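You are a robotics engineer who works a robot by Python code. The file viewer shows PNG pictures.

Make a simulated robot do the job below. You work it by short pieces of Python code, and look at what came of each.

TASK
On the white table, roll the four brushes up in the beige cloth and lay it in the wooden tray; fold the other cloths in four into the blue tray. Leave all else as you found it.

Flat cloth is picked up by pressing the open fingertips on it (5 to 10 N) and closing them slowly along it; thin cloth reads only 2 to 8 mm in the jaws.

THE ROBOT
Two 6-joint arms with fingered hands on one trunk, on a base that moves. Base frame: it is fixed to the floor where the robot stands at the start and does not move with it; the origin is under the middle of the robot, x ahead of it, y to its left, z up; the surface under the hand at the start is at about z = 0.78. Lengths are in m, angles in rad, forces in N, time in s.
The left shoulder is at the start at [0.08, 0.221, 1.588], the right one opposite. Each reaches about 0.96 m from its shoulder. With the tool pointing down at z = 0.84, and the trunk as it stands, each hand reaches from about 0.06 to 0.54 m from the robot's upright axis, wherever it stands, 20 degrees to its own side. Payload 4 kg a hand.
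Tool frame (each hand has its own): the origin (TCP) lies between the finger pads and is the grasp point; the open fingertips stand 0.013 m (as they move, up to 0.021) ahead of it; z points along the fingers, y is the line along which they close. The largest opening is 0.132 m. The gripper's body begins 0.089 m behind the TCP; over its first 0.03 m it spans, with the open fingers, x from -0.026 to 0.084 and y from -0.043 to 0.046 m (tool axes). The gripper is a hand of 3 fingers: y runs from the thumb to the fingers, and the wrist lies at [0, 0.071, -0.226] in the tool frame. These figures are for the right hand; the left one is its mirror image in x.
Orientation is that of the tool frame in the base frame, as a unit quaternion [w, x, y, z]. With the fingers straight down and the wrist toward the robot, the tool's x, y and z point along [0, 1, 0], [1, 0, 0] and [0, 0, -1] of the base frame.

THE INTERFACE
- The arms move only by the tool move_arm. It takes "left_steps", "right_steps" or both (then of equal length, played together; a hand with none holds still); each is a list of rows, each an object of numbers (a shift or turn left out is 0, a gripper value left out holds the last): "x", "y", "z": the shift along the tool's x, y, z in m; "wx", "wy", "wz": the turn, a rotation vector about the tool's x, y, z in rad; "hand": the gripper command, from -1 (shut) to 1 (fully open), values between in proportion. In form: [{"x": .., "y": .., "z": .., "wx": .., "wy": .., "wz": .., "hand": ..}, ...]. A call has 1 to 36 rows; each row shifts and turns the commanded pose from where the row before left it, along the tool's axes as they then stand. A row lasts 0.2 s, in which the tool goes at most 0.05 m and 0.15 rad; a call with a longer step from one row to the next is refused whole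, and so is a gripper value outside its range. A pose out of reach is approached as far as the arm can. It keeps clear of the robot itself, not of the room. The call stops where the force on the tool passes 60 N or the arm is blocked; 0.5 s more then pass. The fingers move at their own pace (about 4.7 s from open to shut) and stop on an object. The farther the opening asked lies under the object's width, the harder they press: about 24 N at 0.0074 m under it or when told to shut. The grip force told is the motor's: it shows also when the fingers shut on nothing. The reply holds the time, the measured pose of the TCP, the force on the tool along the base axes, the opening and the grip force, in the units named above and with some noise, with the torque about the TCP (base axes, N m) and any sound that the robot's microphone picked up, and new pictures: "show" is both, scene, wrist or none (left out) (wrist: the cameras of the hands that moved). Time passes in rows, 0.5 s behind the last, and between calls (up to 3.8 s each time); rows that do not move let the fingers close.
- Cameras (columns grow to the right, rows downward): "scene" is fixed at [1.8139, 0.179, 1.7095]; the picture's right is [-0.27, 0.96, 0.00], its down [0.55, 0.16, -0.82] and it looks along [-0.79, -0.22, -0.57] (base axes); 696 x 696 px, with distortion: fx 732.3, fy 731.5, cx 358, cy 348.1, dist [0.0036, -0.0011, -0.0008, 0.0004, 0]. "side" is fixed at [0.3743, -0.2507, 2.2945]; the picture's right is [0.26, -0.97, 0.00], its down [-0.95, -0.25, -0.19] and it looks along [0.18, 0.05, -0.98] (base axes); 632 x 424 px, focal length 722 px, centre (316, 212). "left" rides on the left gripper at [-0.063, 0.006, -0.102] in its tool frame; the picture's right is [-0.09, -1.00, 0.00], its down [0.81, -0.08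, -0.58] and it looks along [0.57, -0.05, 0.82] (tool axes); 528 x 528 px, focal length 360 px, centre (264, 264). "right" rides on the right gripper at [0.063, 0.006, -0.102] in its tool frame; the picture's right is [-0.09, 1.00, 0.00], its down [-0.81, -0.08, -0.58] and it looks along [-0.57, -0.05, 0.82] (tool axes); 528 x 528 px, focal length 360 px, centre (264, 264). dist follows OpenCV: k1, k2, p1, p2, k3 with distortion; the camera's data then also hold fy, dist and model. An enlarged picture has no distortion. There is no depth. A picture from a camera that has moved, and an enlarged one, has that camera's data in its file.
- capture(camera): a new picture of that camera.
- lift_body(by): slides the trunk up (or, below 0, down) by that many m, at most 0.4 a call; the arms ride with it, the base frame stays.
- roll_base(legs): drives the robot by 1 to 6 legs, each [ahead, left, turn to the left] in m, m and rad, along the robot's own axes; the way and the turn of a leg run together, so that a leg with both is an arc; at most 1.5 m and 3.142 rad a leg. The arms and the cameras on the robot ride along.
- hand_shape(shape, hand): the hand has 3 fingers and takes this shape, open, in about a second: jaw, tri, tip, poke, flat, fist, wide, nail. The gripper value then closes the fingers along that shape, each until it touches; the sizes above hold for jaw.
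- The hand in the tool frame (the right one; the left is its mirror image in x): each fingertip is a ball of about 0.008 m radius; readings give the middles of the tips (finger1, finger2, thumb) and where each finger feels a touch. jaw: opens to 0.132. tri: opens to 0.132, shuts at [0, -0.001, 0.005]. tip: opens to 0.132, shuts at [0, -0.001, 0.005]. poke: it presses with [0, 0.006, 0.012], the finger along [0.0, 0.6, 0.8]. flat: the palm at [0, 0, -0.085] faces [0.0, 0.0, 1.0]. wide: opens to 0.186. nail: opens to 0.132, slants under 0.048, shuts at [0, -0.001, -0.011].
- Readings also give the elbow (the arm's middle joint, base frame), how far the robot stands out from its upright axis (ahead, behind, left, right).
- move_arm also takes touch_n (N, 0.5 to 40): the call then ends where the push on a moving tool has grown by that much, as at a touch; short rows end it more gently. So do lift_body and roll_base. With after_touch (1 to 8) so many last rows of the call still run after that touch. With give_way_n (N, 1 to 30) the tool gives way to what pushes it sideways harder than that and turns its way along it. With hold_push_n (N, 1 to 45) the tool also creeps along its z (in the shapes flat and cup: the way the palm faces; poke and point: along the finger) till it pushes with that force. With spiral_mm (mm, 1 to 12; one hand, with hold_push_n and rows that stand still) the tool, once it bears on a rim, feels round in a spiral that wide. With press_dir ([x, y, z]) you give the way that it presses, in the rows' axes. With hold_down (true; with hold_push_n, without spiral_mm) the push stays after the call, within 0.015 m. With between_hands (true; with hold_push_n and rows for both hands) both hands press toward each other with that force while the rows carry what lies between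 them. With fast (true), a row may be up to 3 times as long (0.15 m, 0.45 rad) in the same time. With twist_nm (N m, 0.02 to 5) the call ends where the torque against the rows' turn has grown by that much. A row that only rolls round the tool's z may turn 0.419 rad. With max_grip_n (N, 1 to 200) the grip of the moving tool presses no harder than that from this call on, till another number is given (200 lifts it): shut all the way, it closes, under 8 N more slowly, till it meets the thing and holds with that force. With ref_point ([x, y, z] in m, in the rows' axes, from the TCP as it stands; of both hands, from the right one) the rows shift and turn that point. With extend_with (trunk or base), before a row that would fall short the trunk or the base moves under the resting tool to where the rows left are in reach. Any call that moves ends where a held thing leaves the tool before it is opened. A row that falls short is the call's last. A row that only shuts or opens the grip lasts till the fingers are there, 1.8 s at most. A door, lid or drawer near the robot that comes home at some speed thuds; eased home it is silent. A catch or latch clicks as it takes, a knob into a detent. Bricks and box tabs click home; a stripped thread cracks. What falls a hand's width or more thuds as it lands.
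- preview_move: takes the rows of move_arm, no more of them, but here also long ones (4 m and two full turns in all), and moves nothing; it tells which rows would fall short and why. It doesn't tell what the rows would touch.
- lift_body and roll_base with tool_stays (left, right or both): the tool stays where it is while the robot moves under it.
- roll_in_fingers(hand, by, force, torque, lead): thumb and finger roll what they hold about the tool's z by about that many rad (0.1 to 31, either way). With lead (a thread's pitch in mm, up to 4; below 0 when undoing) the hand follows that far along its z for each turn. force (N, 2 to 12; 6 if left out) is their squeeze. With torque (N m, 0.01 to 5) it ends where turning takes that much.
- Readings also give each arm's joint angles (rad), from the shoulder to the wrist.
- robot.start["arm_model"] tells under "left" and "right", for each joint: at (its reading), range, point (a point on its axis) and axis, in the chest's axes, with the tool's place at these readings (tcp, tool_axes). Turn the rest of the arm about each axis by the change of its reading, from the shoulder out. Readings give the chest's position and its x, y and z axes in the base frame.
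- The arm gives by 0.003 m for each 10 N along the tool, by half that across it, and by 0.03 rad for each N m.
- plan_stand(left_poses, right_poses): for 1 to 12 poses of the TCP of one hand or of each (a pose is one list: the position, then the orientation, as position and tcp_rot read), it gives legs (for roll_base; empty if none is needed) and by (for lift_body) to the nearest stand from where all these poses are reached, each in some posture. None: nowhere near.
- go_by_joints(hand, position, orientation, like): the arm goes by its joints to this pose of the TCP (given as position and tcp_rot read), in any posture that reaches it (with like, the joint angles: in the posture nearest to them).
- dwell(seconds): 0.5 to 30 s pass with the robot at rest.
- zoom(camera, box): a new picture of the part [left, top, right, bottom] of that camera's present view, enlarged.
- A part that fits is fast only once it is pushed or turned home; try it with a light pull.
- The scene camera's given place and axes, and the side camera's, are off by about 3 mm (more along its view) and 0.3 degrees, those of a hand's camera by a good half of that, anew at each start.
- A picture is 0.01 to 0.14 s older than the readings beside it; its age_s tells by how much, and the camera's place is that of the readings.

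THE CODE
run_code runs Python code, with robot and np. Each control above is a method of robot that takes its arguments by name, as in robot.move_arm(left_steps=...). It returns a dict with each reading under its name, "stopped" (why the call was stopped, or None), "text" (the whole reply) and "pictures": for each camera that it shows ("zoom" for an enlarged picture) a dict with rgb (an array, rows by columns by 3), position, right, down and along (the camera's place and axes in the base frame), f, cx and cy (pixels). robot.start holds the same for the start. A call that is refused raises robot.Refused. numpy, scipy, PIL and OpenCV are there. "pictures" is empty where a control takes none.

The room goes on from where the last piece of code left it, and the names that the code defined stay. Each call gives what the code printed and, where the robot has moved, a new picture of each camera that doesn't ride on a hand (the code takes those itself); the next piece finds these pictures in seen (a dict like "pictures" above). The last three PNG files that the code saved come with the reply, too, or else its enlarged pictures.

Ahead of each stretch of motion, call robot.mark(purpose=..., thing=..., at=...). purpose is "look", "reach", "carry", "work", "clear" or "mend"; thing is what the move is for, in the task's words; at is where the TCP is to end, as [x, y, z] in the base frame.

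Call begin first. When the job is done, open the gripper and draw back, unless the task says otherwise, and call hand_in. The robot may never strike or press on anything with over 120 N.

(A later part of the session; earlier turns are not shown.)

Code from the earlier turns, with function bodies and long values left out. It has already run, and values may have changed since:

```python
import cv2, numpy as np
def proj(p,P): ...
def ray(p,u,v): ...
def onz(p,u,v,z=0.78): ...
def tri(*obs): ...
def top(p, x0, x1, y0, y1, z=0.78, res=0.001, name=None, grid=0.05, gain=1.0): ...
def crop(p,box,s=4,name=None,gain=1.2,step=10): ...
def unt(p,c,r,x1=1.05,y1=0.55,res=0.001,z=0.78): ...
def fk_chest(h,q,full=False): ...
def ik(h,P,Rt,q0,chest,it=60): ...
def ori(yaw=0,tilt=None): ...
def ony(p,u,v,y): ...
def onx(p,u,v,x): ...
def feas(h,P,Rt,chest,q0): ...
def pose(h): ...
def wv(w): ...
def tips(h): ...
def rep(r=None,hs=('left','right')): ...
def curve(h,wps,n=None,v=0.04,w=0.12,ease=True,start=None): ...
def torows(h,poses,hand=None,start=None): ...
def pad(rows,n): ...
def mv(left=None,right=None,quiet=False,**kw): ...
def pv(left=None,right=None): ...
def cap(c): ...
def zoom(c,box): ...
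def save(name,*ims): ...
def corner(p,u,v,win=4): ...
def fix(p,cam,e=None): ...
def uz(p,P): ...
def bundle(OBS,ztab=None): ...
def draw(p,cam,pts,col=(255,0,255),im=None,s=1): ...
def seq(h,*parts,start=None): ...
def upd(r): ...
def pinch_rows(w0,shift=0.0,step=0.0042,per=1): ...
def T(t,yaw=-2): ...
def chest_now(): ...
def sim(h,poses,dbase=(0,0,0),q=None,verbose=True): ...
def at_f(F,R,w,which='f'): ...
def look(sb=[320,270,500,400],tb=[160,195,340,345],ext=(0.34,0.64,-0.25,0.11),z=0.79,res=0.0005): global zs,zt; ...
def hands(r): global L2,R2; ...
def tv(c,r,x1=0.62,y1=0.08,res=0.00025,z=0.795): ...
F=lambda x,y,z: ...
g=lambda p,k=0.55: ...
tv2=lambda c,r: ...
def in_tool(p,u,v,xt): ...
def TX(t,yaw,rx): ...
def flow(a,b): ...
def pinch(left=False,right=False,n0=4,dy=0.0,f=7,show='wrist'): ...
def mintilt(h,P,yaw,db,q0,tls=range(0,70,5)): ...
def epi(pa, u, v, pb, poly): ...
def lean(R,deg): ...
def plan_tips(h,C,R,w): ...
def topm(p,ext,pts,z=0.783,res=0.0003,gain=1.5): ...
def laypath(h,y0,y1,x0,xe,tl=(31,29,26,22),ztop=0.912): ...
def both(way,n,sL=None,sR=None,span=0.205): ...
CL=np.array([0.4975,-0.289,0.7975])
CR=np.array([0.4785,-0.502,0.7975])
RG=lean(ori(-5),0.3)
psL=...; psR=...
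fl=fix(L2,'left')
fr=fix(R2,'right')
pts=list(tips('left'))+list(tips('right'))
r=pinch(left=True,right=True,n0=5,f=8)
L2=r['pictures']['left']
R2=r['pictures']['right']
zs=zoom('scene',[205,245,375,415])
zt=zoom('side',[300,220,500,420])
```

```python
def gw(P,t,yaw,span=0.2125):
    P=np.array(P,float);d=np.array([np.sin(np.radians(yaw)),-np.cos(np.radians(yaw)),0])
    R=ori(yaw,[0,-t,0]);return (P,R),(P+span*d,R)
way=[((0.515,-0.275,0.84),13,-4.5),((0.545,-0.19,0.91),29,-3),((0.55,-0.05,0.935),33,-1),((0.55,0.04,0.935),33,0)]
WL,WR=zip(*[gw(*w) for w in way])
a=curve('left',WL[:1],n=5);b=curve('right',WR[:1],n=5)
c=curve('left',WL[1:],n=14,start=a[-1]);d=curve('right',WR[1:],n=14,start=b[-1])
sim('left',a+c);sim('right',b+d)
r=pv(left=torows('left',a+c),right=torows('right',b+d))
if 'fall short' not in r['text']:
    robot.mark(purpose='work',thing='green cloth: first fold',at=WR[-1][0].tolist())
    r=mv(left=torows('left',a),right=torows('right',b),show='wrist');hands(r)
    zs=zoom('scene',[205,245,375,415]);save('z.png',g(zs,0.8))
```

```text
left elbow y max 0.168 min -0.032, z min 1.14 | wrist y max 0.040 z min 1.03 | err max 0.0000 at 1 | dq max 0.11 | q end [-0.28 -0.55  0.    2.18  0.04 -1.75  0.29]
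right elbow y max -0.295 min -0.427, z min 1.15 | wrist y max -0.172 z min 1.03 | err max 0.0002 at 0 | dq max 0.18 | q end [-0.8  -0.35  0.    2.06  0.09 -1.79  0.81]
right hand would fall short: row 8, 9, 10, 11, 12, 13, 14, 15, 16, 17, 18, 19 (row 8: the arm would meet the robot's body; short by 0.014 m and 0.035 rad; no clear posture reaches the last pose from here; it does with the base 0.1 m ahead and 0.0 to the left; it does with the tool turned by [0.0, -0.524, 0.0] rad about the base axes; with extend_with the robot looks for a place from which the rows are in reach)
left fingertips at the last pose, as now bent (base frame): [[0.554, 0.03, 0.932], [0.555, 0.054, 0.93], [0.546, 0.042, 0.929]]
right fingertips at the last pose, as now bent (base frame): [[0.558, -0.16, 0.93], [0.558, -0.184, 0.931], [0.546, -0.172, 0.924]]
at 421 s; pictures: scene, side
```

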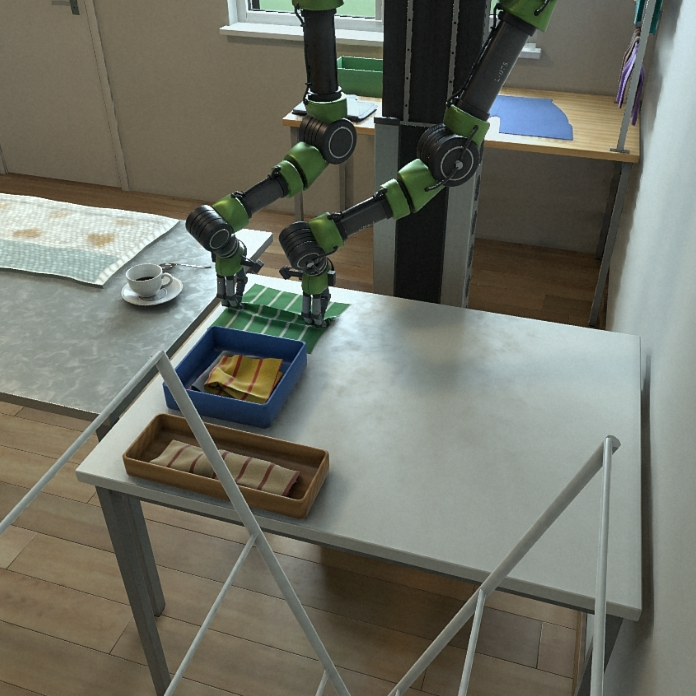

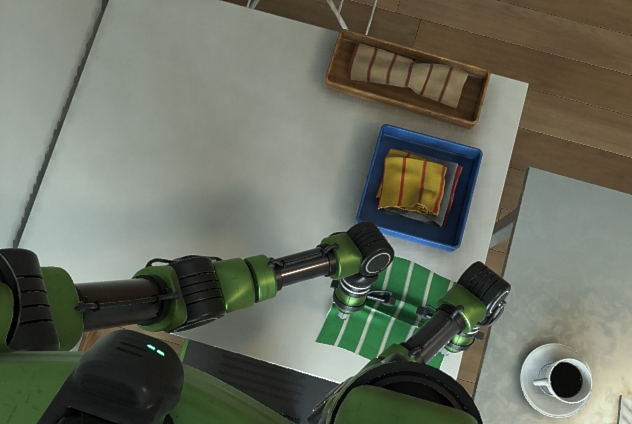

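```python
for way in ([((0.522,-0.262,0.835),9,-4.5),((0.575,-0.15,0.90),24,-3),((0.588,-0.04,0.93),30,-1),((0.588,0.04,0.932),30,0)],
            [((0.53,-0.25,0.83),8,-4.5),((0.59,-0.12,0.89),22,-3),((0.605,-0.03,0.93),30,-1),((0.605,0.04,0.932),30,0)]):
    WL,WR=zip(*[gw(*w) for w in way])
    a=curve('left',WL[:1],n=5);b=curve('right',WR[:1],n=5)
    c=curve('left',WL[1:],n=14,start=a[-1]);d=curve('right',WR[1:],n=14,start=b[-1])
    sim('left',a+c);sim('right',b+d)
    r=pv(left=torows('left',a+c),right=torows('right',b+d))
    if 'fall short' not in r['text']:
        robot.mark(purpose='work',thing='green cloth: first fold',at=WR[-1][0].tolist())
        r=mv(left=torows('left',a),right=torows('right',b),show='wrist');hands(r)
        zs=zoom('scene',[205,245,375,415]);save('z.png',g(zs,0.8))
        break
```

```text
left elbow y max 0.135 min -0.033, z min 1.14 | wrist y max 0.040 z min 1.03 | err max 0.0000 at 1 | dq max 0.10 | q end [-0.22 -0.42  0.    2.1   0.04 -1.86  0.23]
right elbow y max -0.316 min -0.394, z min 1.14 | wrist y max -0.172 z min 1.03 | err max 0.0002 at 0 | dq max 0.13 | q end [-0.68 -0.25  0.    1.98  0.11 -1.86  0.7 ]
every row is in reach
left fingertips at the last pose, as now bent (base frame): [[0.592, 0.03, 0.929], [0.593, 0.054, 0.927], [0.584, 0.042, 0.926]]
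right fingertips at the last pose, as now bent (base frame): [[0.595, -0.16, 0.927], [0.596, -0.184, 0.928], [0.584, -0.172, 0.922]]
stopped: None | t 422.5 | base [0.2325, -0.1332, -0.006] chest z 1.5194
left [ 0.5218 -0.2605  0.8321] z [ 0.15  0.   -0.99] y [ 0.99 -0.08  0.15] F [-0.3, -1.0, -0.2] w 0.003 g 23.6 q [-0.97, 0.157, 0.0, 1.262, 0.422, -1.768, 0.918]
    tips [[0.5231, -0.273, 0.8316], [0.525, -0.2492, 0.8288], [0.518, -0.2601, 0.8317]]
right [ 0.5052 -0.4739  0.832 ] z [ 0.16 -0.   -0.99] y [ 0.98 -0.09  0.16] F [-0.8, 1.4, -0.5] w 0.0 g 24.1 q [0.51, -0.3, 0.0, 1.737, -0.223, -1.93, -0.463]
    tips [[0.5122, -0.4627, 0.8279], [0.5038, -0.4856, 0.8301], [0.5005, -0.4726, 0.8284]]
at 423 s; pictures: scene, side, h.png, z.png
```

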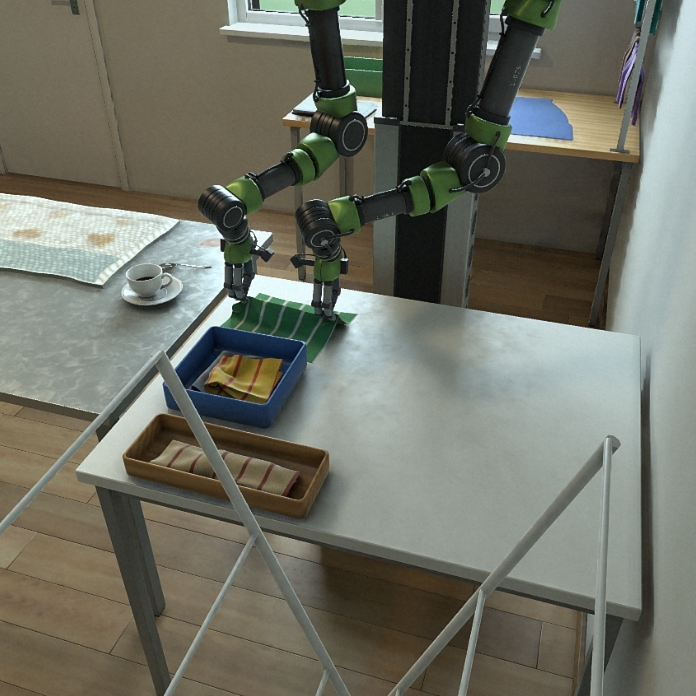

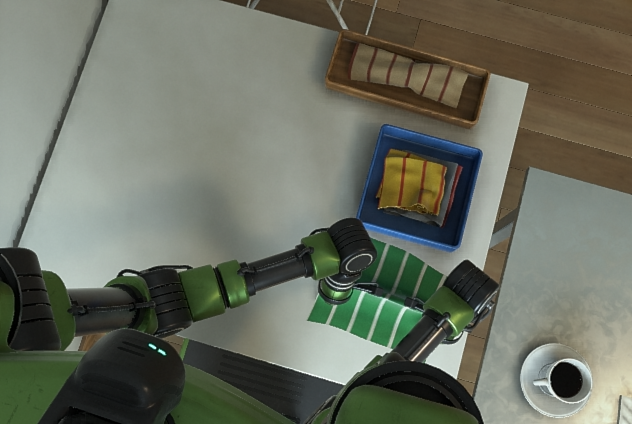

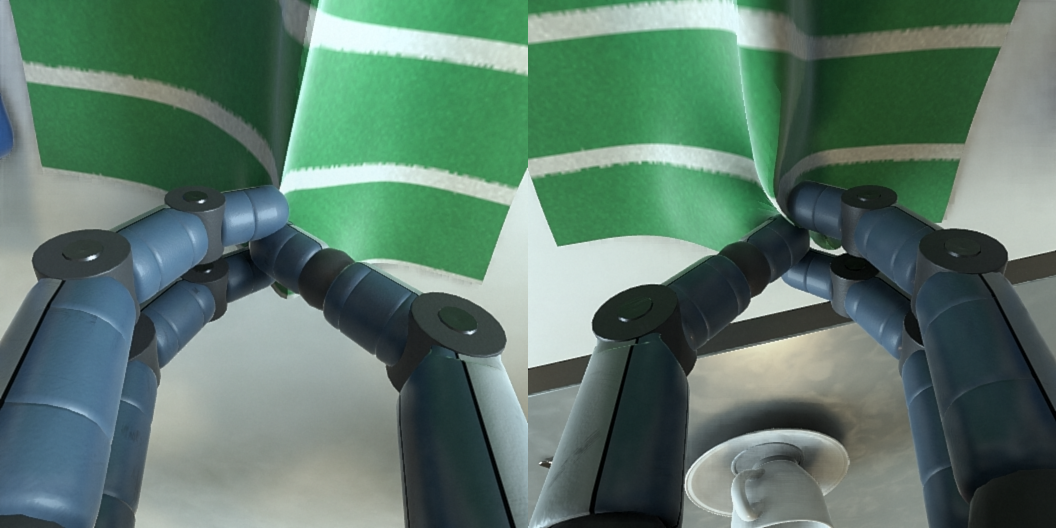

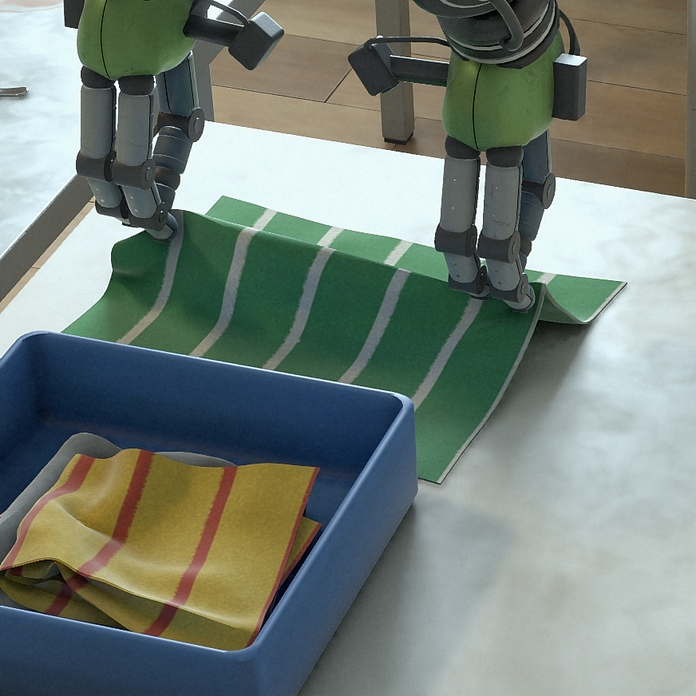

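```python
WL,WR=zip(*[gw(*w,span=0.2105) for w in way[1:]])
c=curve('left',WL,n=14);d=curve('right',WR,n=14)
print([round(float(np.linalg.norm(x[0]-y[0])),4) for x,y in zip(c,d)])
r=mv(left=torows('left',c),right=torows('right',d),show='wrist');hands(r)
zs=zoom('scene',[320,270,500,450]);zt=zoom('side',[160,140,360,280]);save('z.png',g(zs,0.8),g(zt,0.8))
```

```text
[0.2139, 0.2137, 0.2135, 0.2132, 0.2129, 0.2126, 0.2124, 0.2123, 0.2121, 0.2118, 0.2114, 0.2111, 0.2108, 0.2105]
stopped: None | t 426.7 | base [0.2324, -0.1332, -0.006] chest z 1.5194
left [0.5897 0.0396 0.932 ] z [ 0.51 -0.   -0.86] y [ 0.86 -0.01  0.51] F [-0.5, 0.8, -0.1] w 0.0019 g 24.1 q [-0.22, -0.424, 0.0, 2.107, 0.04, -1.847, 0.229]
    tips [[0.5918, 0.0272, 0.9325], [0.5906, 0.0503, 0.9291], [0.587, 0.0395, 0.9308]]
right [ 0.5864 -0.169   0.9323] z [ 0.5   0.   -0.87] y [0.87 0.   0.5 ] F [-0.8, 0.3, -0.7] w 0.0 g 23.9 q [-0.696, -0.257, 0.0, 1.984, 0.115, -1.861, 0.712]
    tips [[0.5921, -0.1571, 0.9298], [0.5867, -0.1808, 0.9305], [0.5832, -0.1681, 0.9272]]
at 427 s; pictures: scene, side, h.png, z.png
```

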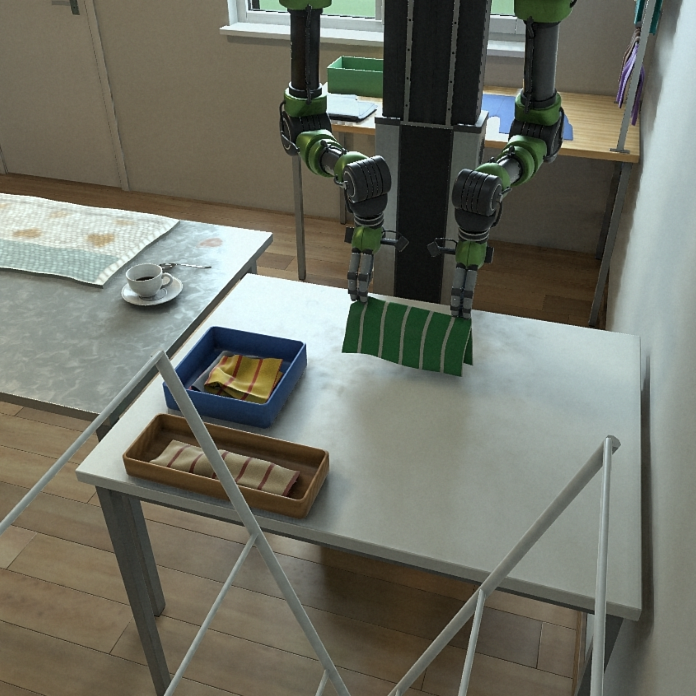

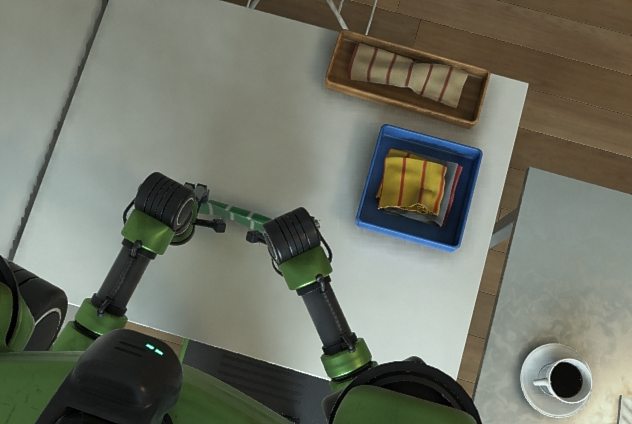

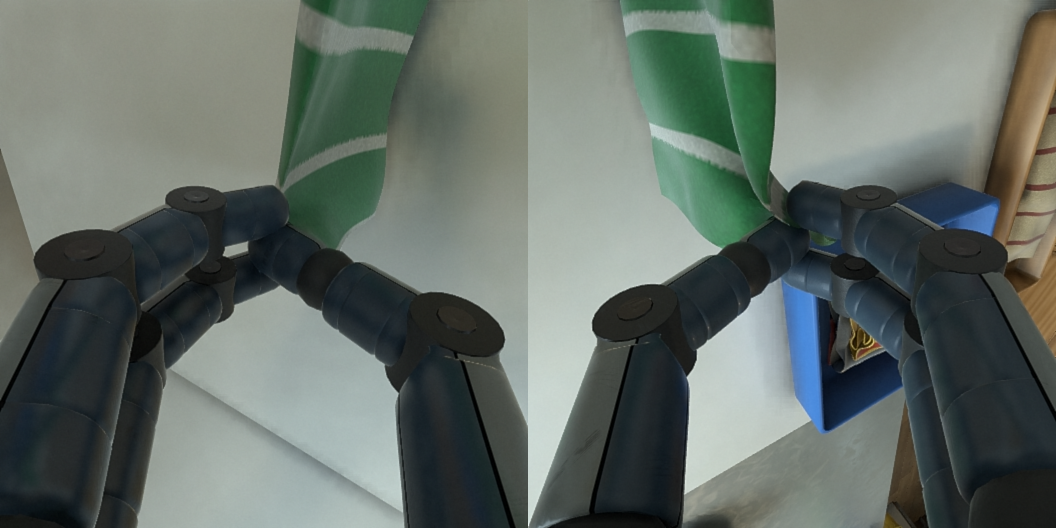

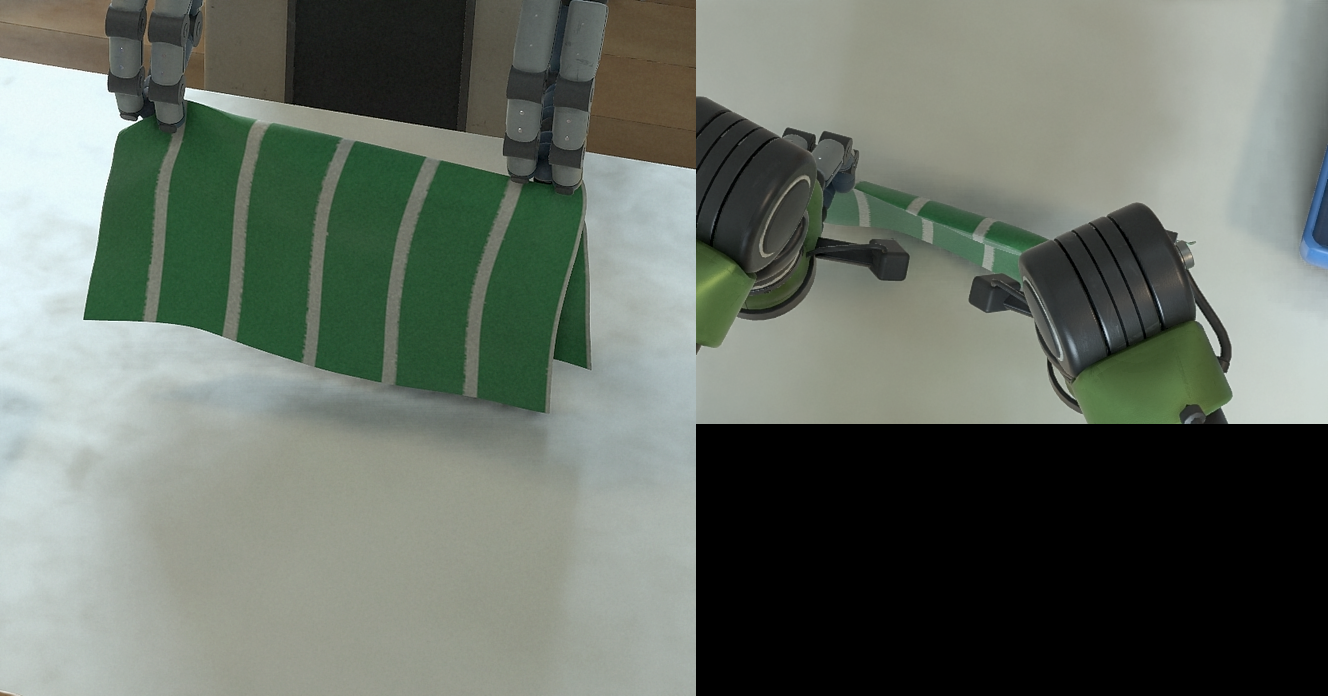

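```python
way2=[((0.602,0.04,0.911),27),((0.655,0.04,0.892),22),((0.718,0.04,0.838),12),((0.754,0.04,0.807),7)]
c,d=both(way2,16,span=0.209)
sim('left',c);sim('right',d)
r=pv(left=torows('left',c),right=torows('right',d))
if 'fall short' not in r['text']:
    robot.mark(purpose='work',thing='green cloth: first fold',at=[0.754,-0.169,0.807])
    r=mv(left=torows('left',c),right=torows('right',d),show='wrist');hands(r)
    zs=zoom('scene',[305,305,485,485]);zt=zoom('side',[170,100,370,240]);save('z.png',g(zs,0.7),g(zt,0.7))
```

```text
left elbow y max 0.115 min 0.073, z min 1.14 | wrist y max 0.040 z min 1.04 | err max 0.0000 at 14 | dq max 0.11 | q end [-0.1   0.38  0.    0.87  0.06 -1.82  0.1 ]
right elbow y max -0.272 min -0.382, z min 1.14 | wrist y max -0.169 z min 1.04 | err max 0.0001 at 15 | dq max 0.12 | q end [-0.37  0.53  0.    0.61  0.19 -1.69  0.33]
every row is in reach
left fingertips at the last pose, as now bent (base frame): [[0.755, 0.029, 0.806], [0.753, 0.053, 0.804], [0.75, 0.041, 0.807]]
right fingertips at the last pose, as now bent (base frame): [[0.758, -0.158, 0.802], [0.753, -0.182, 0.805], [0.749, -0.17, 0.803]]
stopped: None | t 430.9 | base [0.2325, -0.1332, -0.006] chest z 1.5194
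left [0.7537 0.0406 0.8062] z [ 0.12  0.   -0.99] y [0.99 0.   0.12] F [-0.4, 0.3, -0.2] w 0.0019 g 24.2 q [-0.098, 0.353, 0.0, 0.909, 0.059, -1.833, 0.105]
    tips [[0.7559, 0.0282, 0.8058], [0.7533, 0.0513, 0.8032], [0.7508, 0.0405, 0.8061]]
right [ 0.7545 -0.1691  0.8071] z [ 0.12  0.   -0.99] y [0.99 0.   0.12] F [-1.0, 0.4, 0.0] w 0.0 g 24.2 q [-0.368, 0.497, 0.0, 0.677, 0.194, -1.714, 0.332]
    tips [[0.7604, -0.1571, 0.8033], [0.7541, -0.1809, 0.8053], [0.7496, -0.1682, 0.8037]]
at 431 s; pictures: scene, side, h.png, z.png
```

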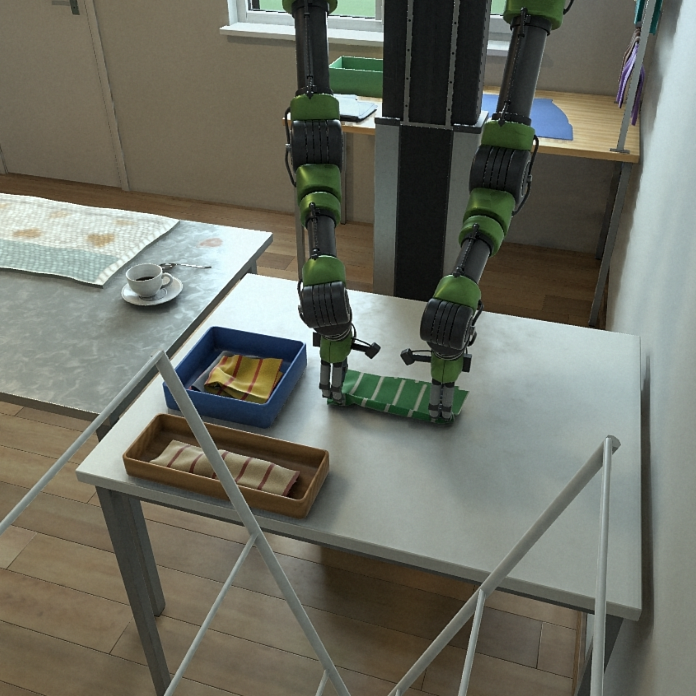

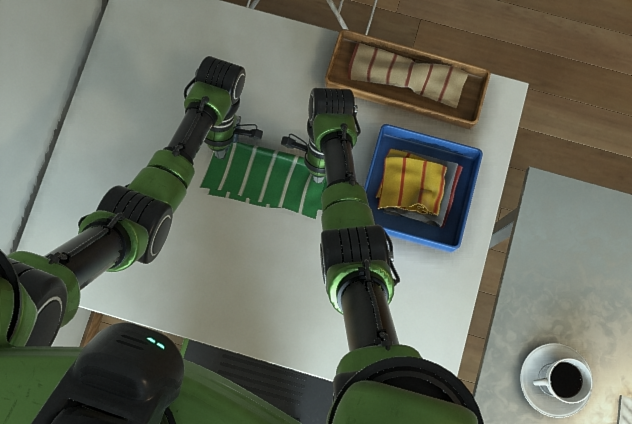

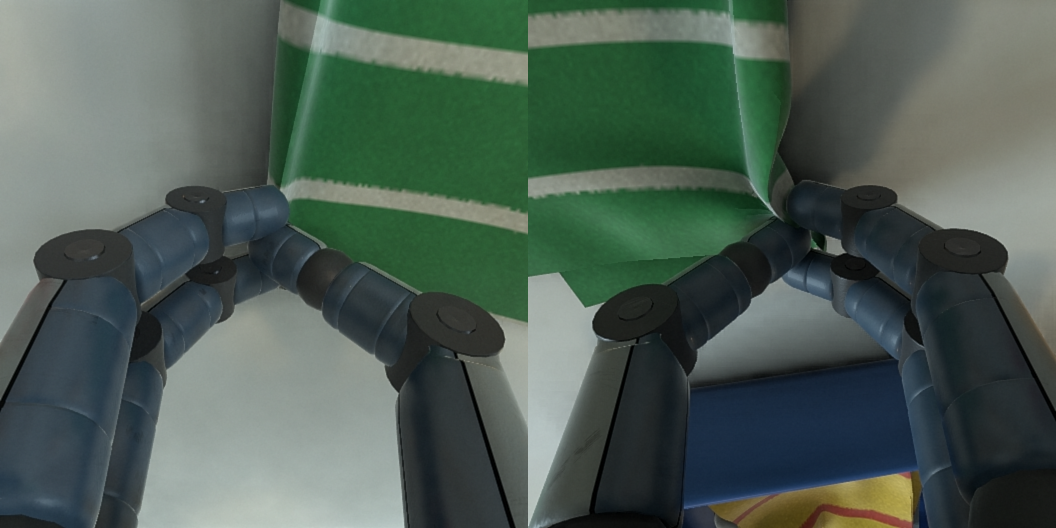

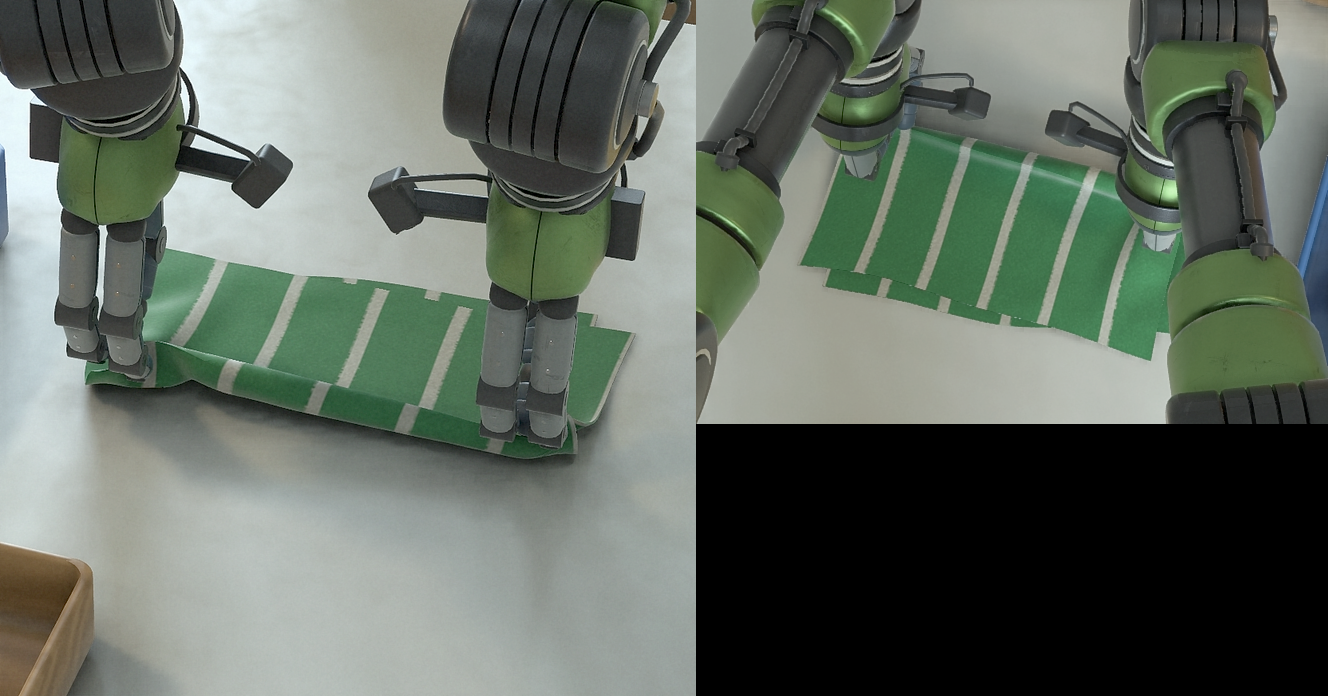

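```python
rL=seq('left',([((0.757,0.0406,0.812),T(7,0))],3,wv(0.04),dict(ease=False)),([((0.758,0.05,0.845),T(12,0)),((0.62,0.15,0.895),T(26,0))],17,None))
rR=seq('right',([((0.757,-0.169,0.812),T(7,0))],3,wv(0.044),dict(ease=False)),([((0.757,-0.165,0.845),ori(-8,[0,-10,0])),((0.70,-0.06,0.86),ori(-90))],17,None))
r=pv(left=rL,right=rR)
if 'fall short' not in r['text']:
    robot.mark(purpose='reach',thing='green cloth, middle',at=[0.70,-0.06,0.86])
    r=mv(left=rL,right=rR,show='wrist');hands(r)
    zs=zoom('scene',[315,315,485,485]);zt=zoom('side',[170,110,370,250]);save('z.png',g(zs,0.7),g(zt,0.7))
    fs=fix(zs,'scene');fr=fix(R2,'right')
    save('a.png',top(fs,0.60,0.82,-0.24,0.12,z=0.784,res=0.0005,gain=1.3,grid=0.02),top(fr,0.60,0.82,-0.24,0.12,z=0.785,res=0.0005,gain=1.3,grid=0.02))
```

```text
every row is in reach
left fingertips at the last pose, as now bent (base frame): [[0.622, 0.138, 0.896], [0.62, 0.162, 0.893], [0.616, 0.15, 0.896]]
right fingertips at the last pose, as now bent (base frame): [[0.712, -0.065, 0.854], [0.688, -0.059, 0.857], [0.7, -0.055, 0.856]]
stopped: None | t 435.7 | base [0.2325, -0.1332, -0.006] chest z 1.5194
left [0.6204 0.1501 0.8959] z [ 0.43  0.   -0.9 ] y [ 0.9  -0.    0.43] F [-0.1, 0.8, 0.0] w 0.0392 g 0.0 q [0.222, -0.286, 0.0, 1.915, -0.059, -1.873, -0.225]
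    tips [[0.6466, 0.1378, 0.9031], [0.6478, 0.1621, 0.9041], [0.5958, 0.1508, 0.879]]
right [ 0.7004 -0.0592  0.8591] z [-0. -0. -1.] y [-0. -1.  0.] F [-1.0, -0.1, 0.1] w 0.044 g 0.0 q [-0.529, 0.188, 0.0, 1.281, 0.649, -1.162, 1.923]
    tips [[0.7128, -0.0893, 0.8544], [0.6887, -0.0891, 0.8542], [0.7006, -0.0271, 0.8555]]
at 436 s; pictures: scene, side, h.png, z.png, a.png
```

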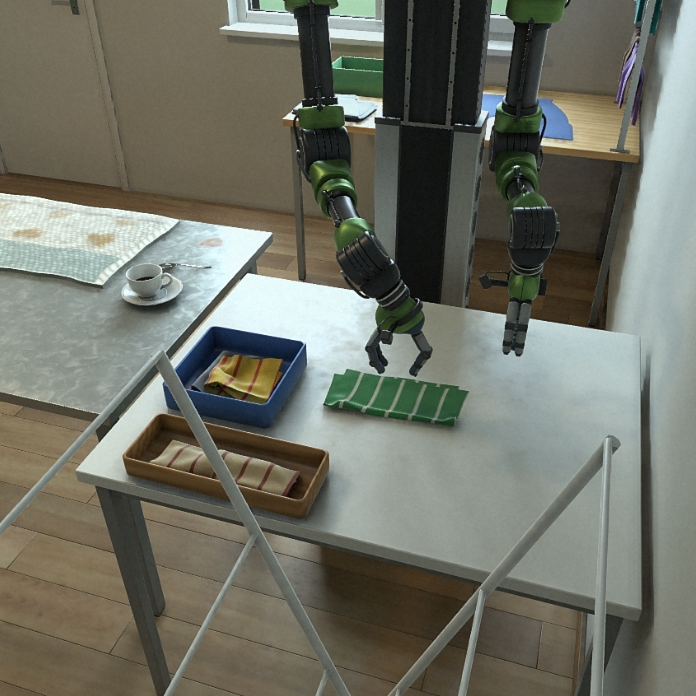

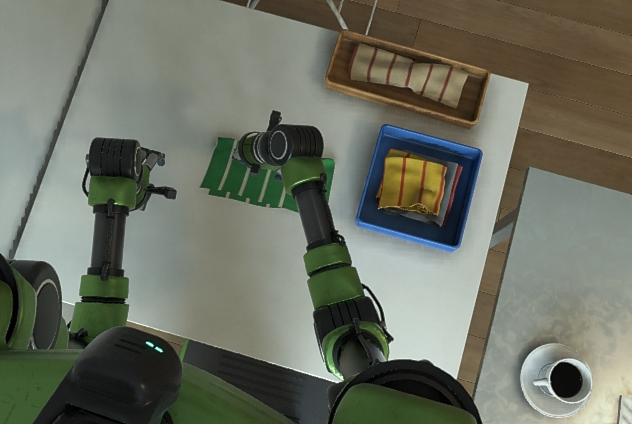

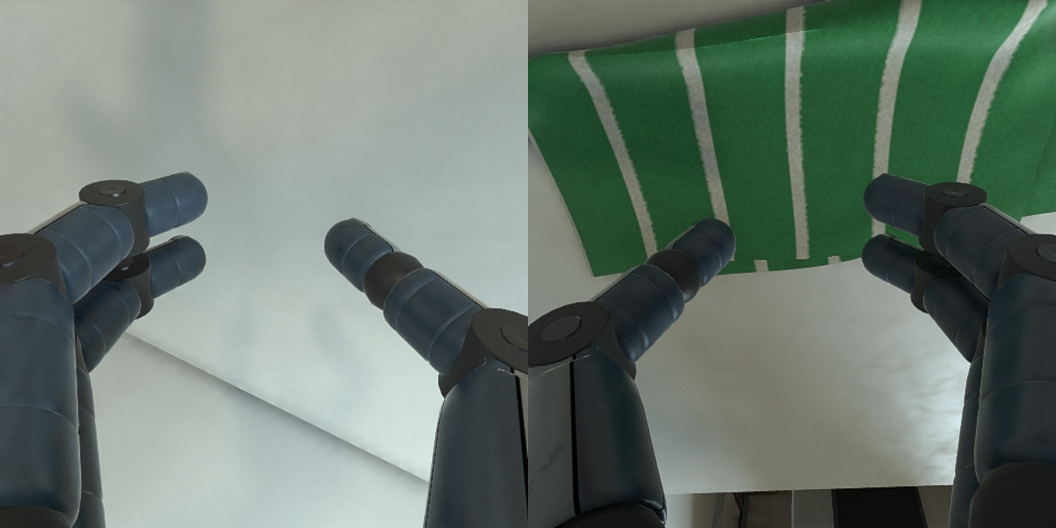

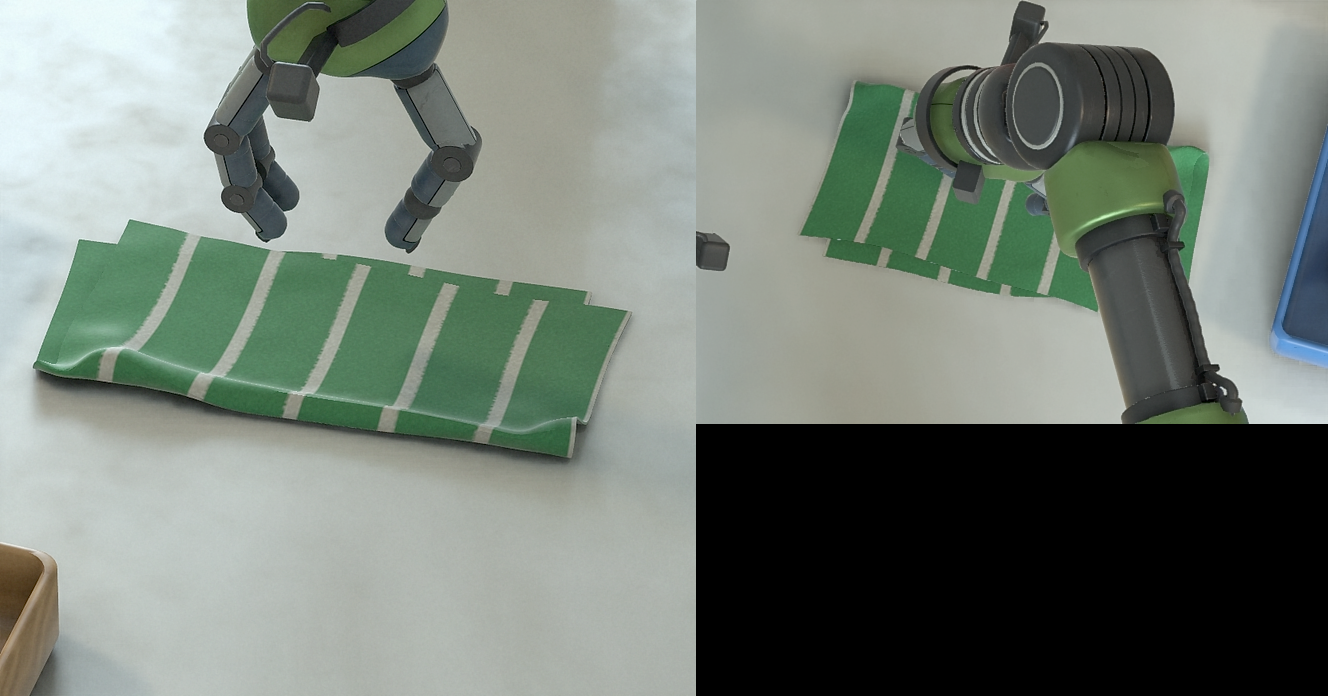

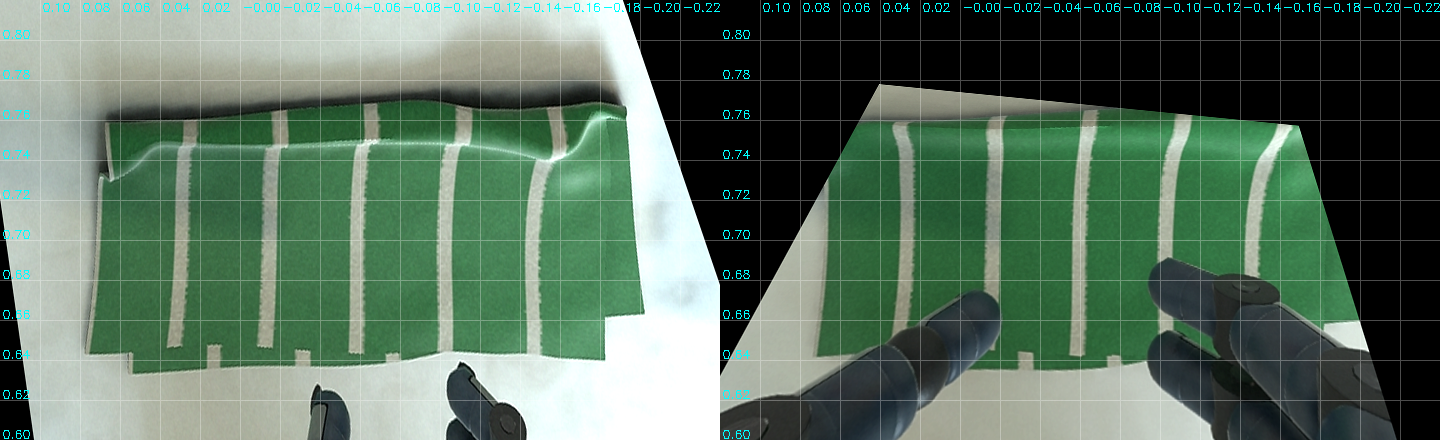

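```python
R=ori(-90);C=np.array([0.702,-0.0625,0.7995])
robot.mark(purpose='reach',thing='green cloth, middle',at=C.tolist())
r=mv(right=seq('right',([(C,R)],6,wv(0.058))))
rows=[dict(x=0.0)]*5+[dict(x=0.0,hand=-1.0)]*10+[dict(x=0.0)]*2
r=mv(right=rows,hold_push_n=9,max_grip_n=200,show='wrist')
R2=r['pictures']['right']
z1=zoom('scene',[315,320,475,480]);save('z.png',g(R2,0.7),g(z1,0.7))
```

```text
stopped: None | t 437.4 | base [0.2325, -0.1332, -0.006] chest z 1.5194
right [ 0.7017 -0.0632  0.7999] z [-0. -0. -1.] y [-0. -1.  0.] F [-0.6, -0.4, 0.3] w 0.0577 g 0.1 q [-0.518, 0.246, 0.0, 1.021, 0.719, -1.012, 1.77]
    tips [[0.7133, -0.1005, 0.7952], [0.6889, -0.1004, 0.795], [0.7019, -0.0249, 0.7953]]
stopped: None | t 444.5 | base [0.2324, -0.1332, -0.006] chest z 1.5195
right [ 0.7028 -0.0626  0.7942] z [ 0. -0. -1.] y [-0. -1.  0.] F [-1.6, -0.8, 9.1] w 0.0041 g 24.2 q [-0.518, 0.26, 0.0, 0.981, 0.731, -0.99, 1.747]
    tips [[0.7153, -0.0697, 0.7902], [0.6907, -0.0677, 0.7895], [0.7026, -0.0544, 0.7919]]
at 445 s; pictures: scene, side, z.png
```

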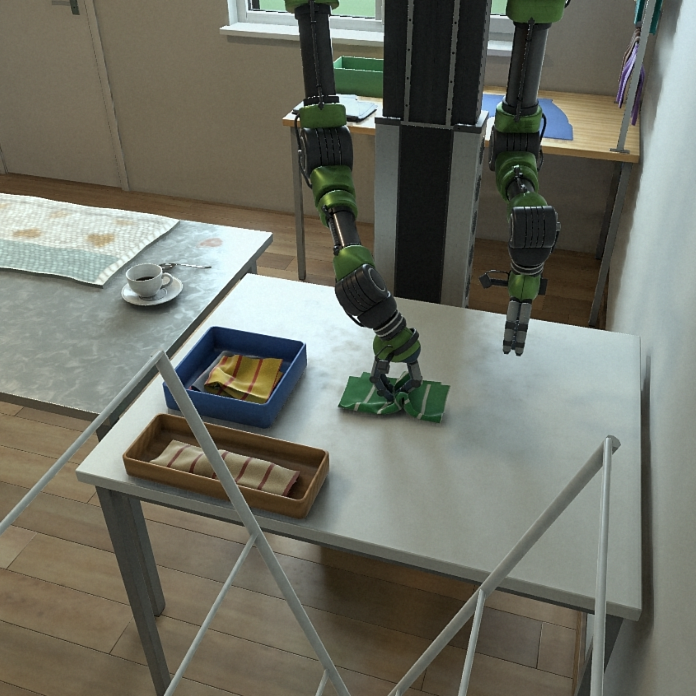

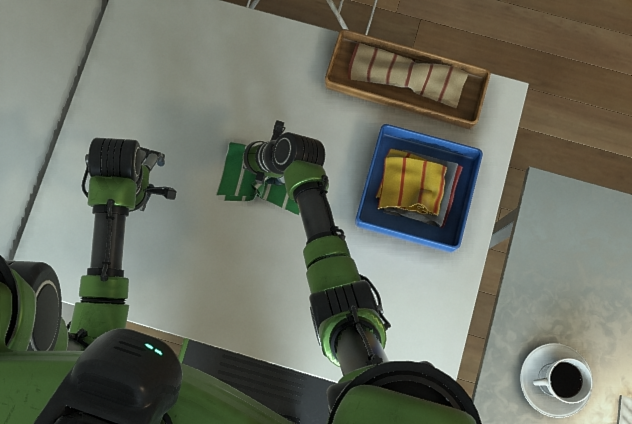

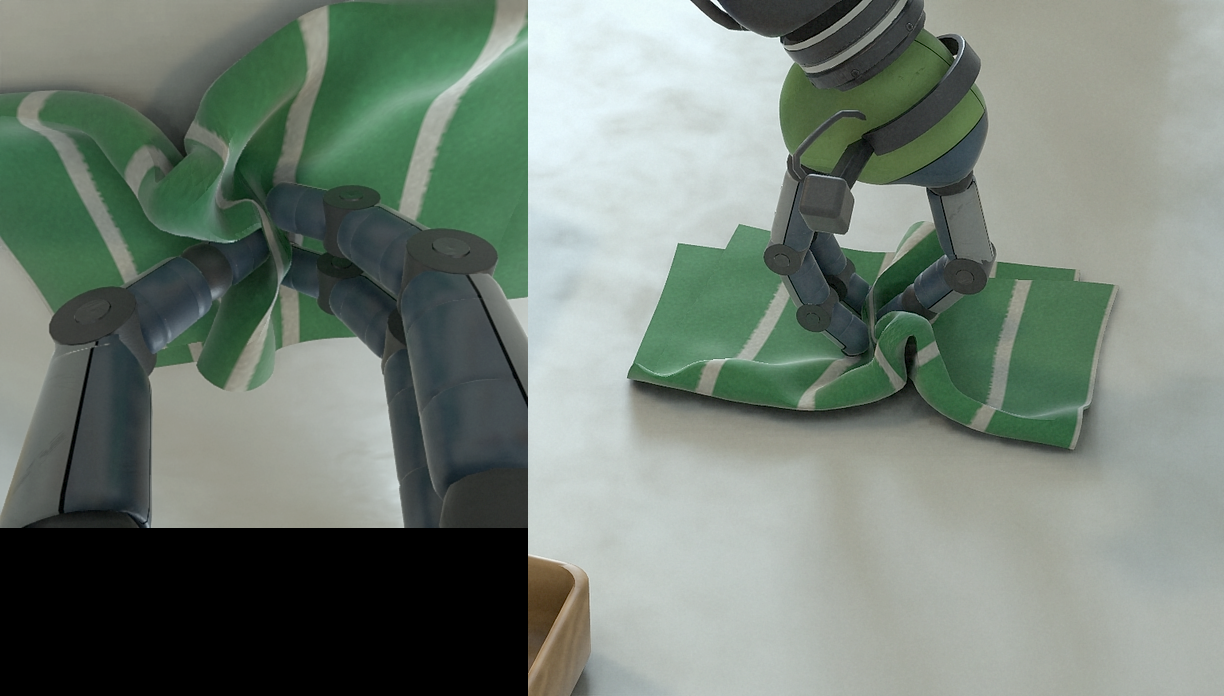

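```python
robot.mark(purpose='work',thing='green cloth: second fold',at=[0.725,-0.085,0.93])
r=mv(right=seq('right',([((0.704,-0.0625,0.85),R),((0.725,-0.085,0.93),ori(-90))],9,None)),show='wrist')
R2=r['pictures']['right']
z1=zoom('scene',[320,310,460,450]);save('z.png',g(R2,0.7),g(z1,0.7))
```

```text
stopped: None | t 446.8 | base [0.2324, -0.1332, -0.006] chest z 1.5194
right [ 0.7237 -0.0858  0.9272] z [-0. -0. -1.] y [ 0.01 -1.    0.  ] F [-1.1, 0.2, -0.8] w 0.0041 g 23.7 q [-0.452, 0.192, 0.0, 1.477, 0.634, -1.372, 1.976]
    tips [[0.7361, -0.0923, 0.9227], [0.7116, -0.091, 0.9225], [0.7234, -0.0776, 0.9249]]
at 448 s; pictures: scene, side, z.png
```

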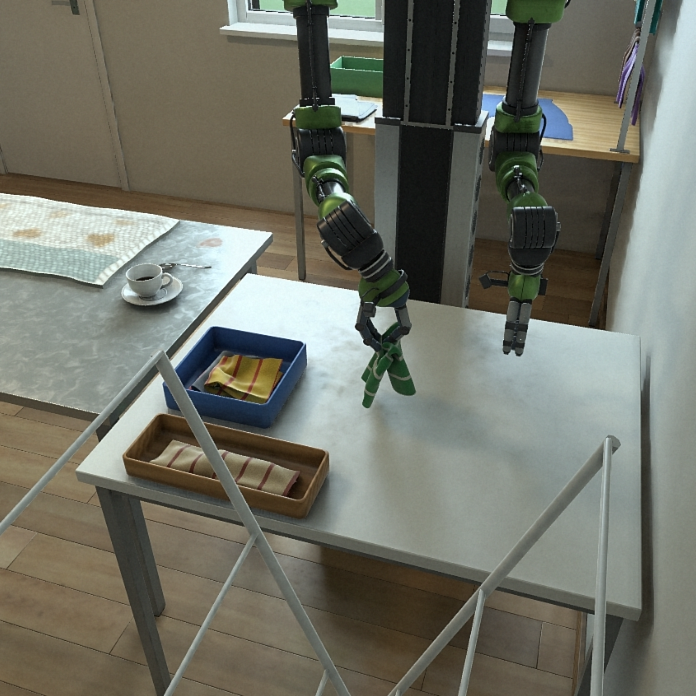

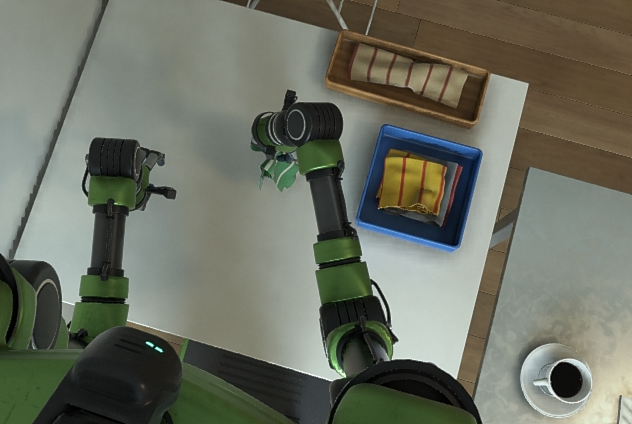

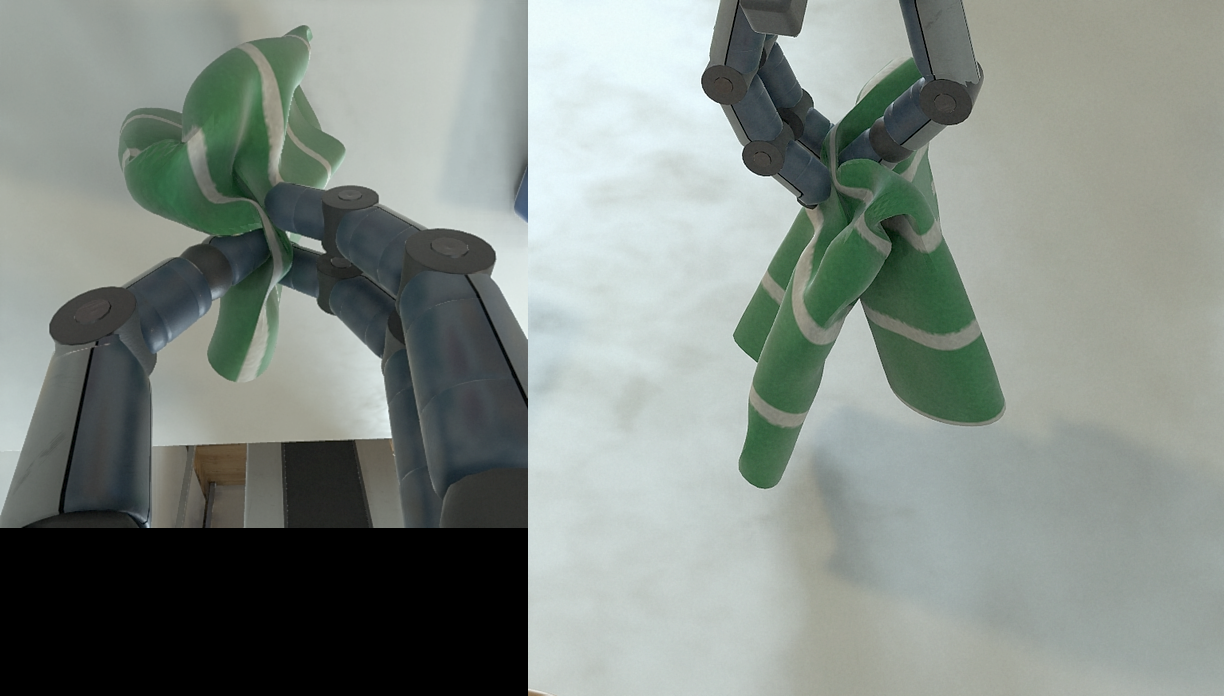

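```python
zt=zoom('side',[235,120,335,200]);L2=cap('left')
fs=fix(z1,'scene');fr=fix(R2,'right');ft=fix(zt,'side')
print('lead far',tri((fs,235,485),(fr,303,30)),'lead near/wave',tri((fs,207,340),(fr,344,150)))
print('trail far',tri((fs,476,405),(fr,120,150)),tri((fs,400,415),(fr,170,110)))
save('z.png',g(zt,0.7),g(L2,0.7))
```

```text
lead far (array([ 0.7768, -0.1046,  0.8065]), [0.004766341003820938, 0.0047663410038209335]) lead near/wave (array([ 0.7199, -0.1279,  0.8293]), [0.0007452575319289974, 0.0007452575319289812])
trail far (array([ 0.7367, -0.0114,  0.8382]), [0.004436565882723871, 0.004436565882723946]) (array([ 0.7518, -0.0399,  0.8363]), [0.0017080847436397797, 0.0017080847436397742])
at 448 s; pictures: z.png
```

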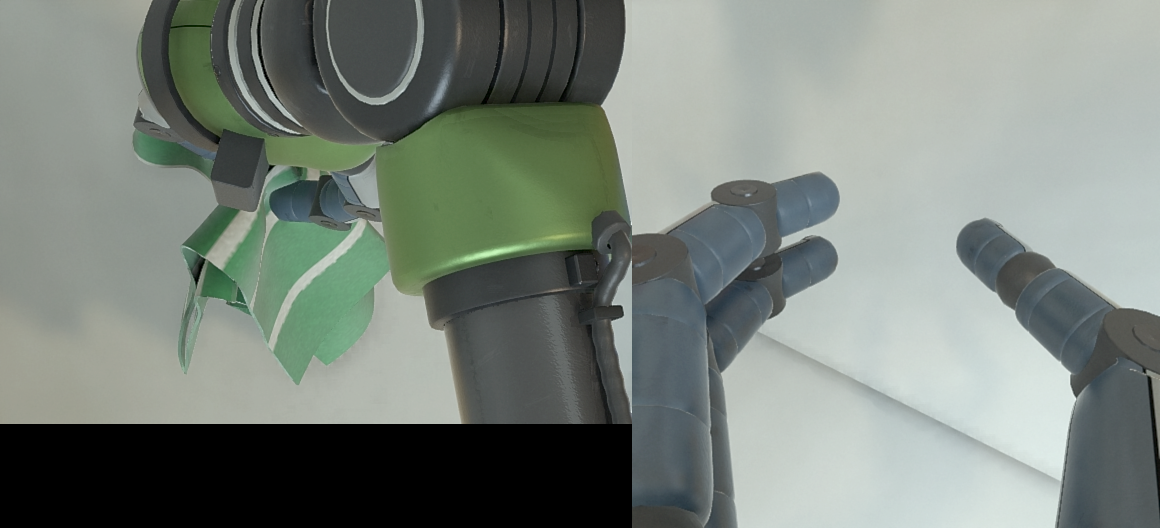

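```python
psR=curve('right',[((0.748,-0.21,0.912),ori(-90)),((0.751,-0.305,0.89),ori(-90)),((0.751,-0.362,0.868),ori(-90)),((0.751,-0.404,0.845),ori(-90))],n=19)
sim('right',psR)
r=pv(right=torows('right',psR))
if 'fall short' not in r['text']:
    robot.mark(purpose='carry',thing='green cloth into the blue tray',at=[0.751,-0.404,0.845])
    r=mv(right=torows('right',psR),show='wrist')
    R2=r['pictures']['right'];save('h.png',g(R2,0.7))
    z1=zoom('scene',[155,285,315,445]);zt=zoom('side',[340,110,520,260]);save('z.png',g(z1,0.65),g(zt,0.7))
```

```text
right elbow y max -0.305 min -0.384, z min 1.16 | wrist y max -0.165 z min 1.07 | err max 0.0002 at 1 | dq max 0.05 | q end [ 0.27  0.24  0.    1.17  0.67 -1.62  1.25]
every row is in reach
right fingertips at the last pose, as now bent (base frame): [[0.762, -0.41, 0.84], [0.738, -0.409, 0.84], [0.751, -0.396, 0.842]]
stopped: None | t 452.0 | base [0.2325, -0.1332, -0.006] chest z 1.5194
right [ 0.7506 -0.4042  0.8442] z [-0.  0. -1.] y [-0. -1.  0.] F [-0.5, 0.5, 0.0] w 0.0041 g 23.6 q [0.269, 0.227, 0.0, 1.183, 0.668, -1.621, 1.258]
    tips [[0.763, -0.4108, 0.8397], [0.7385, -0.4093, 0.8395], [0.7504, -0.396, 0.8419]]
at 452 s; pictures: scene, side, h.png, z.png
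```

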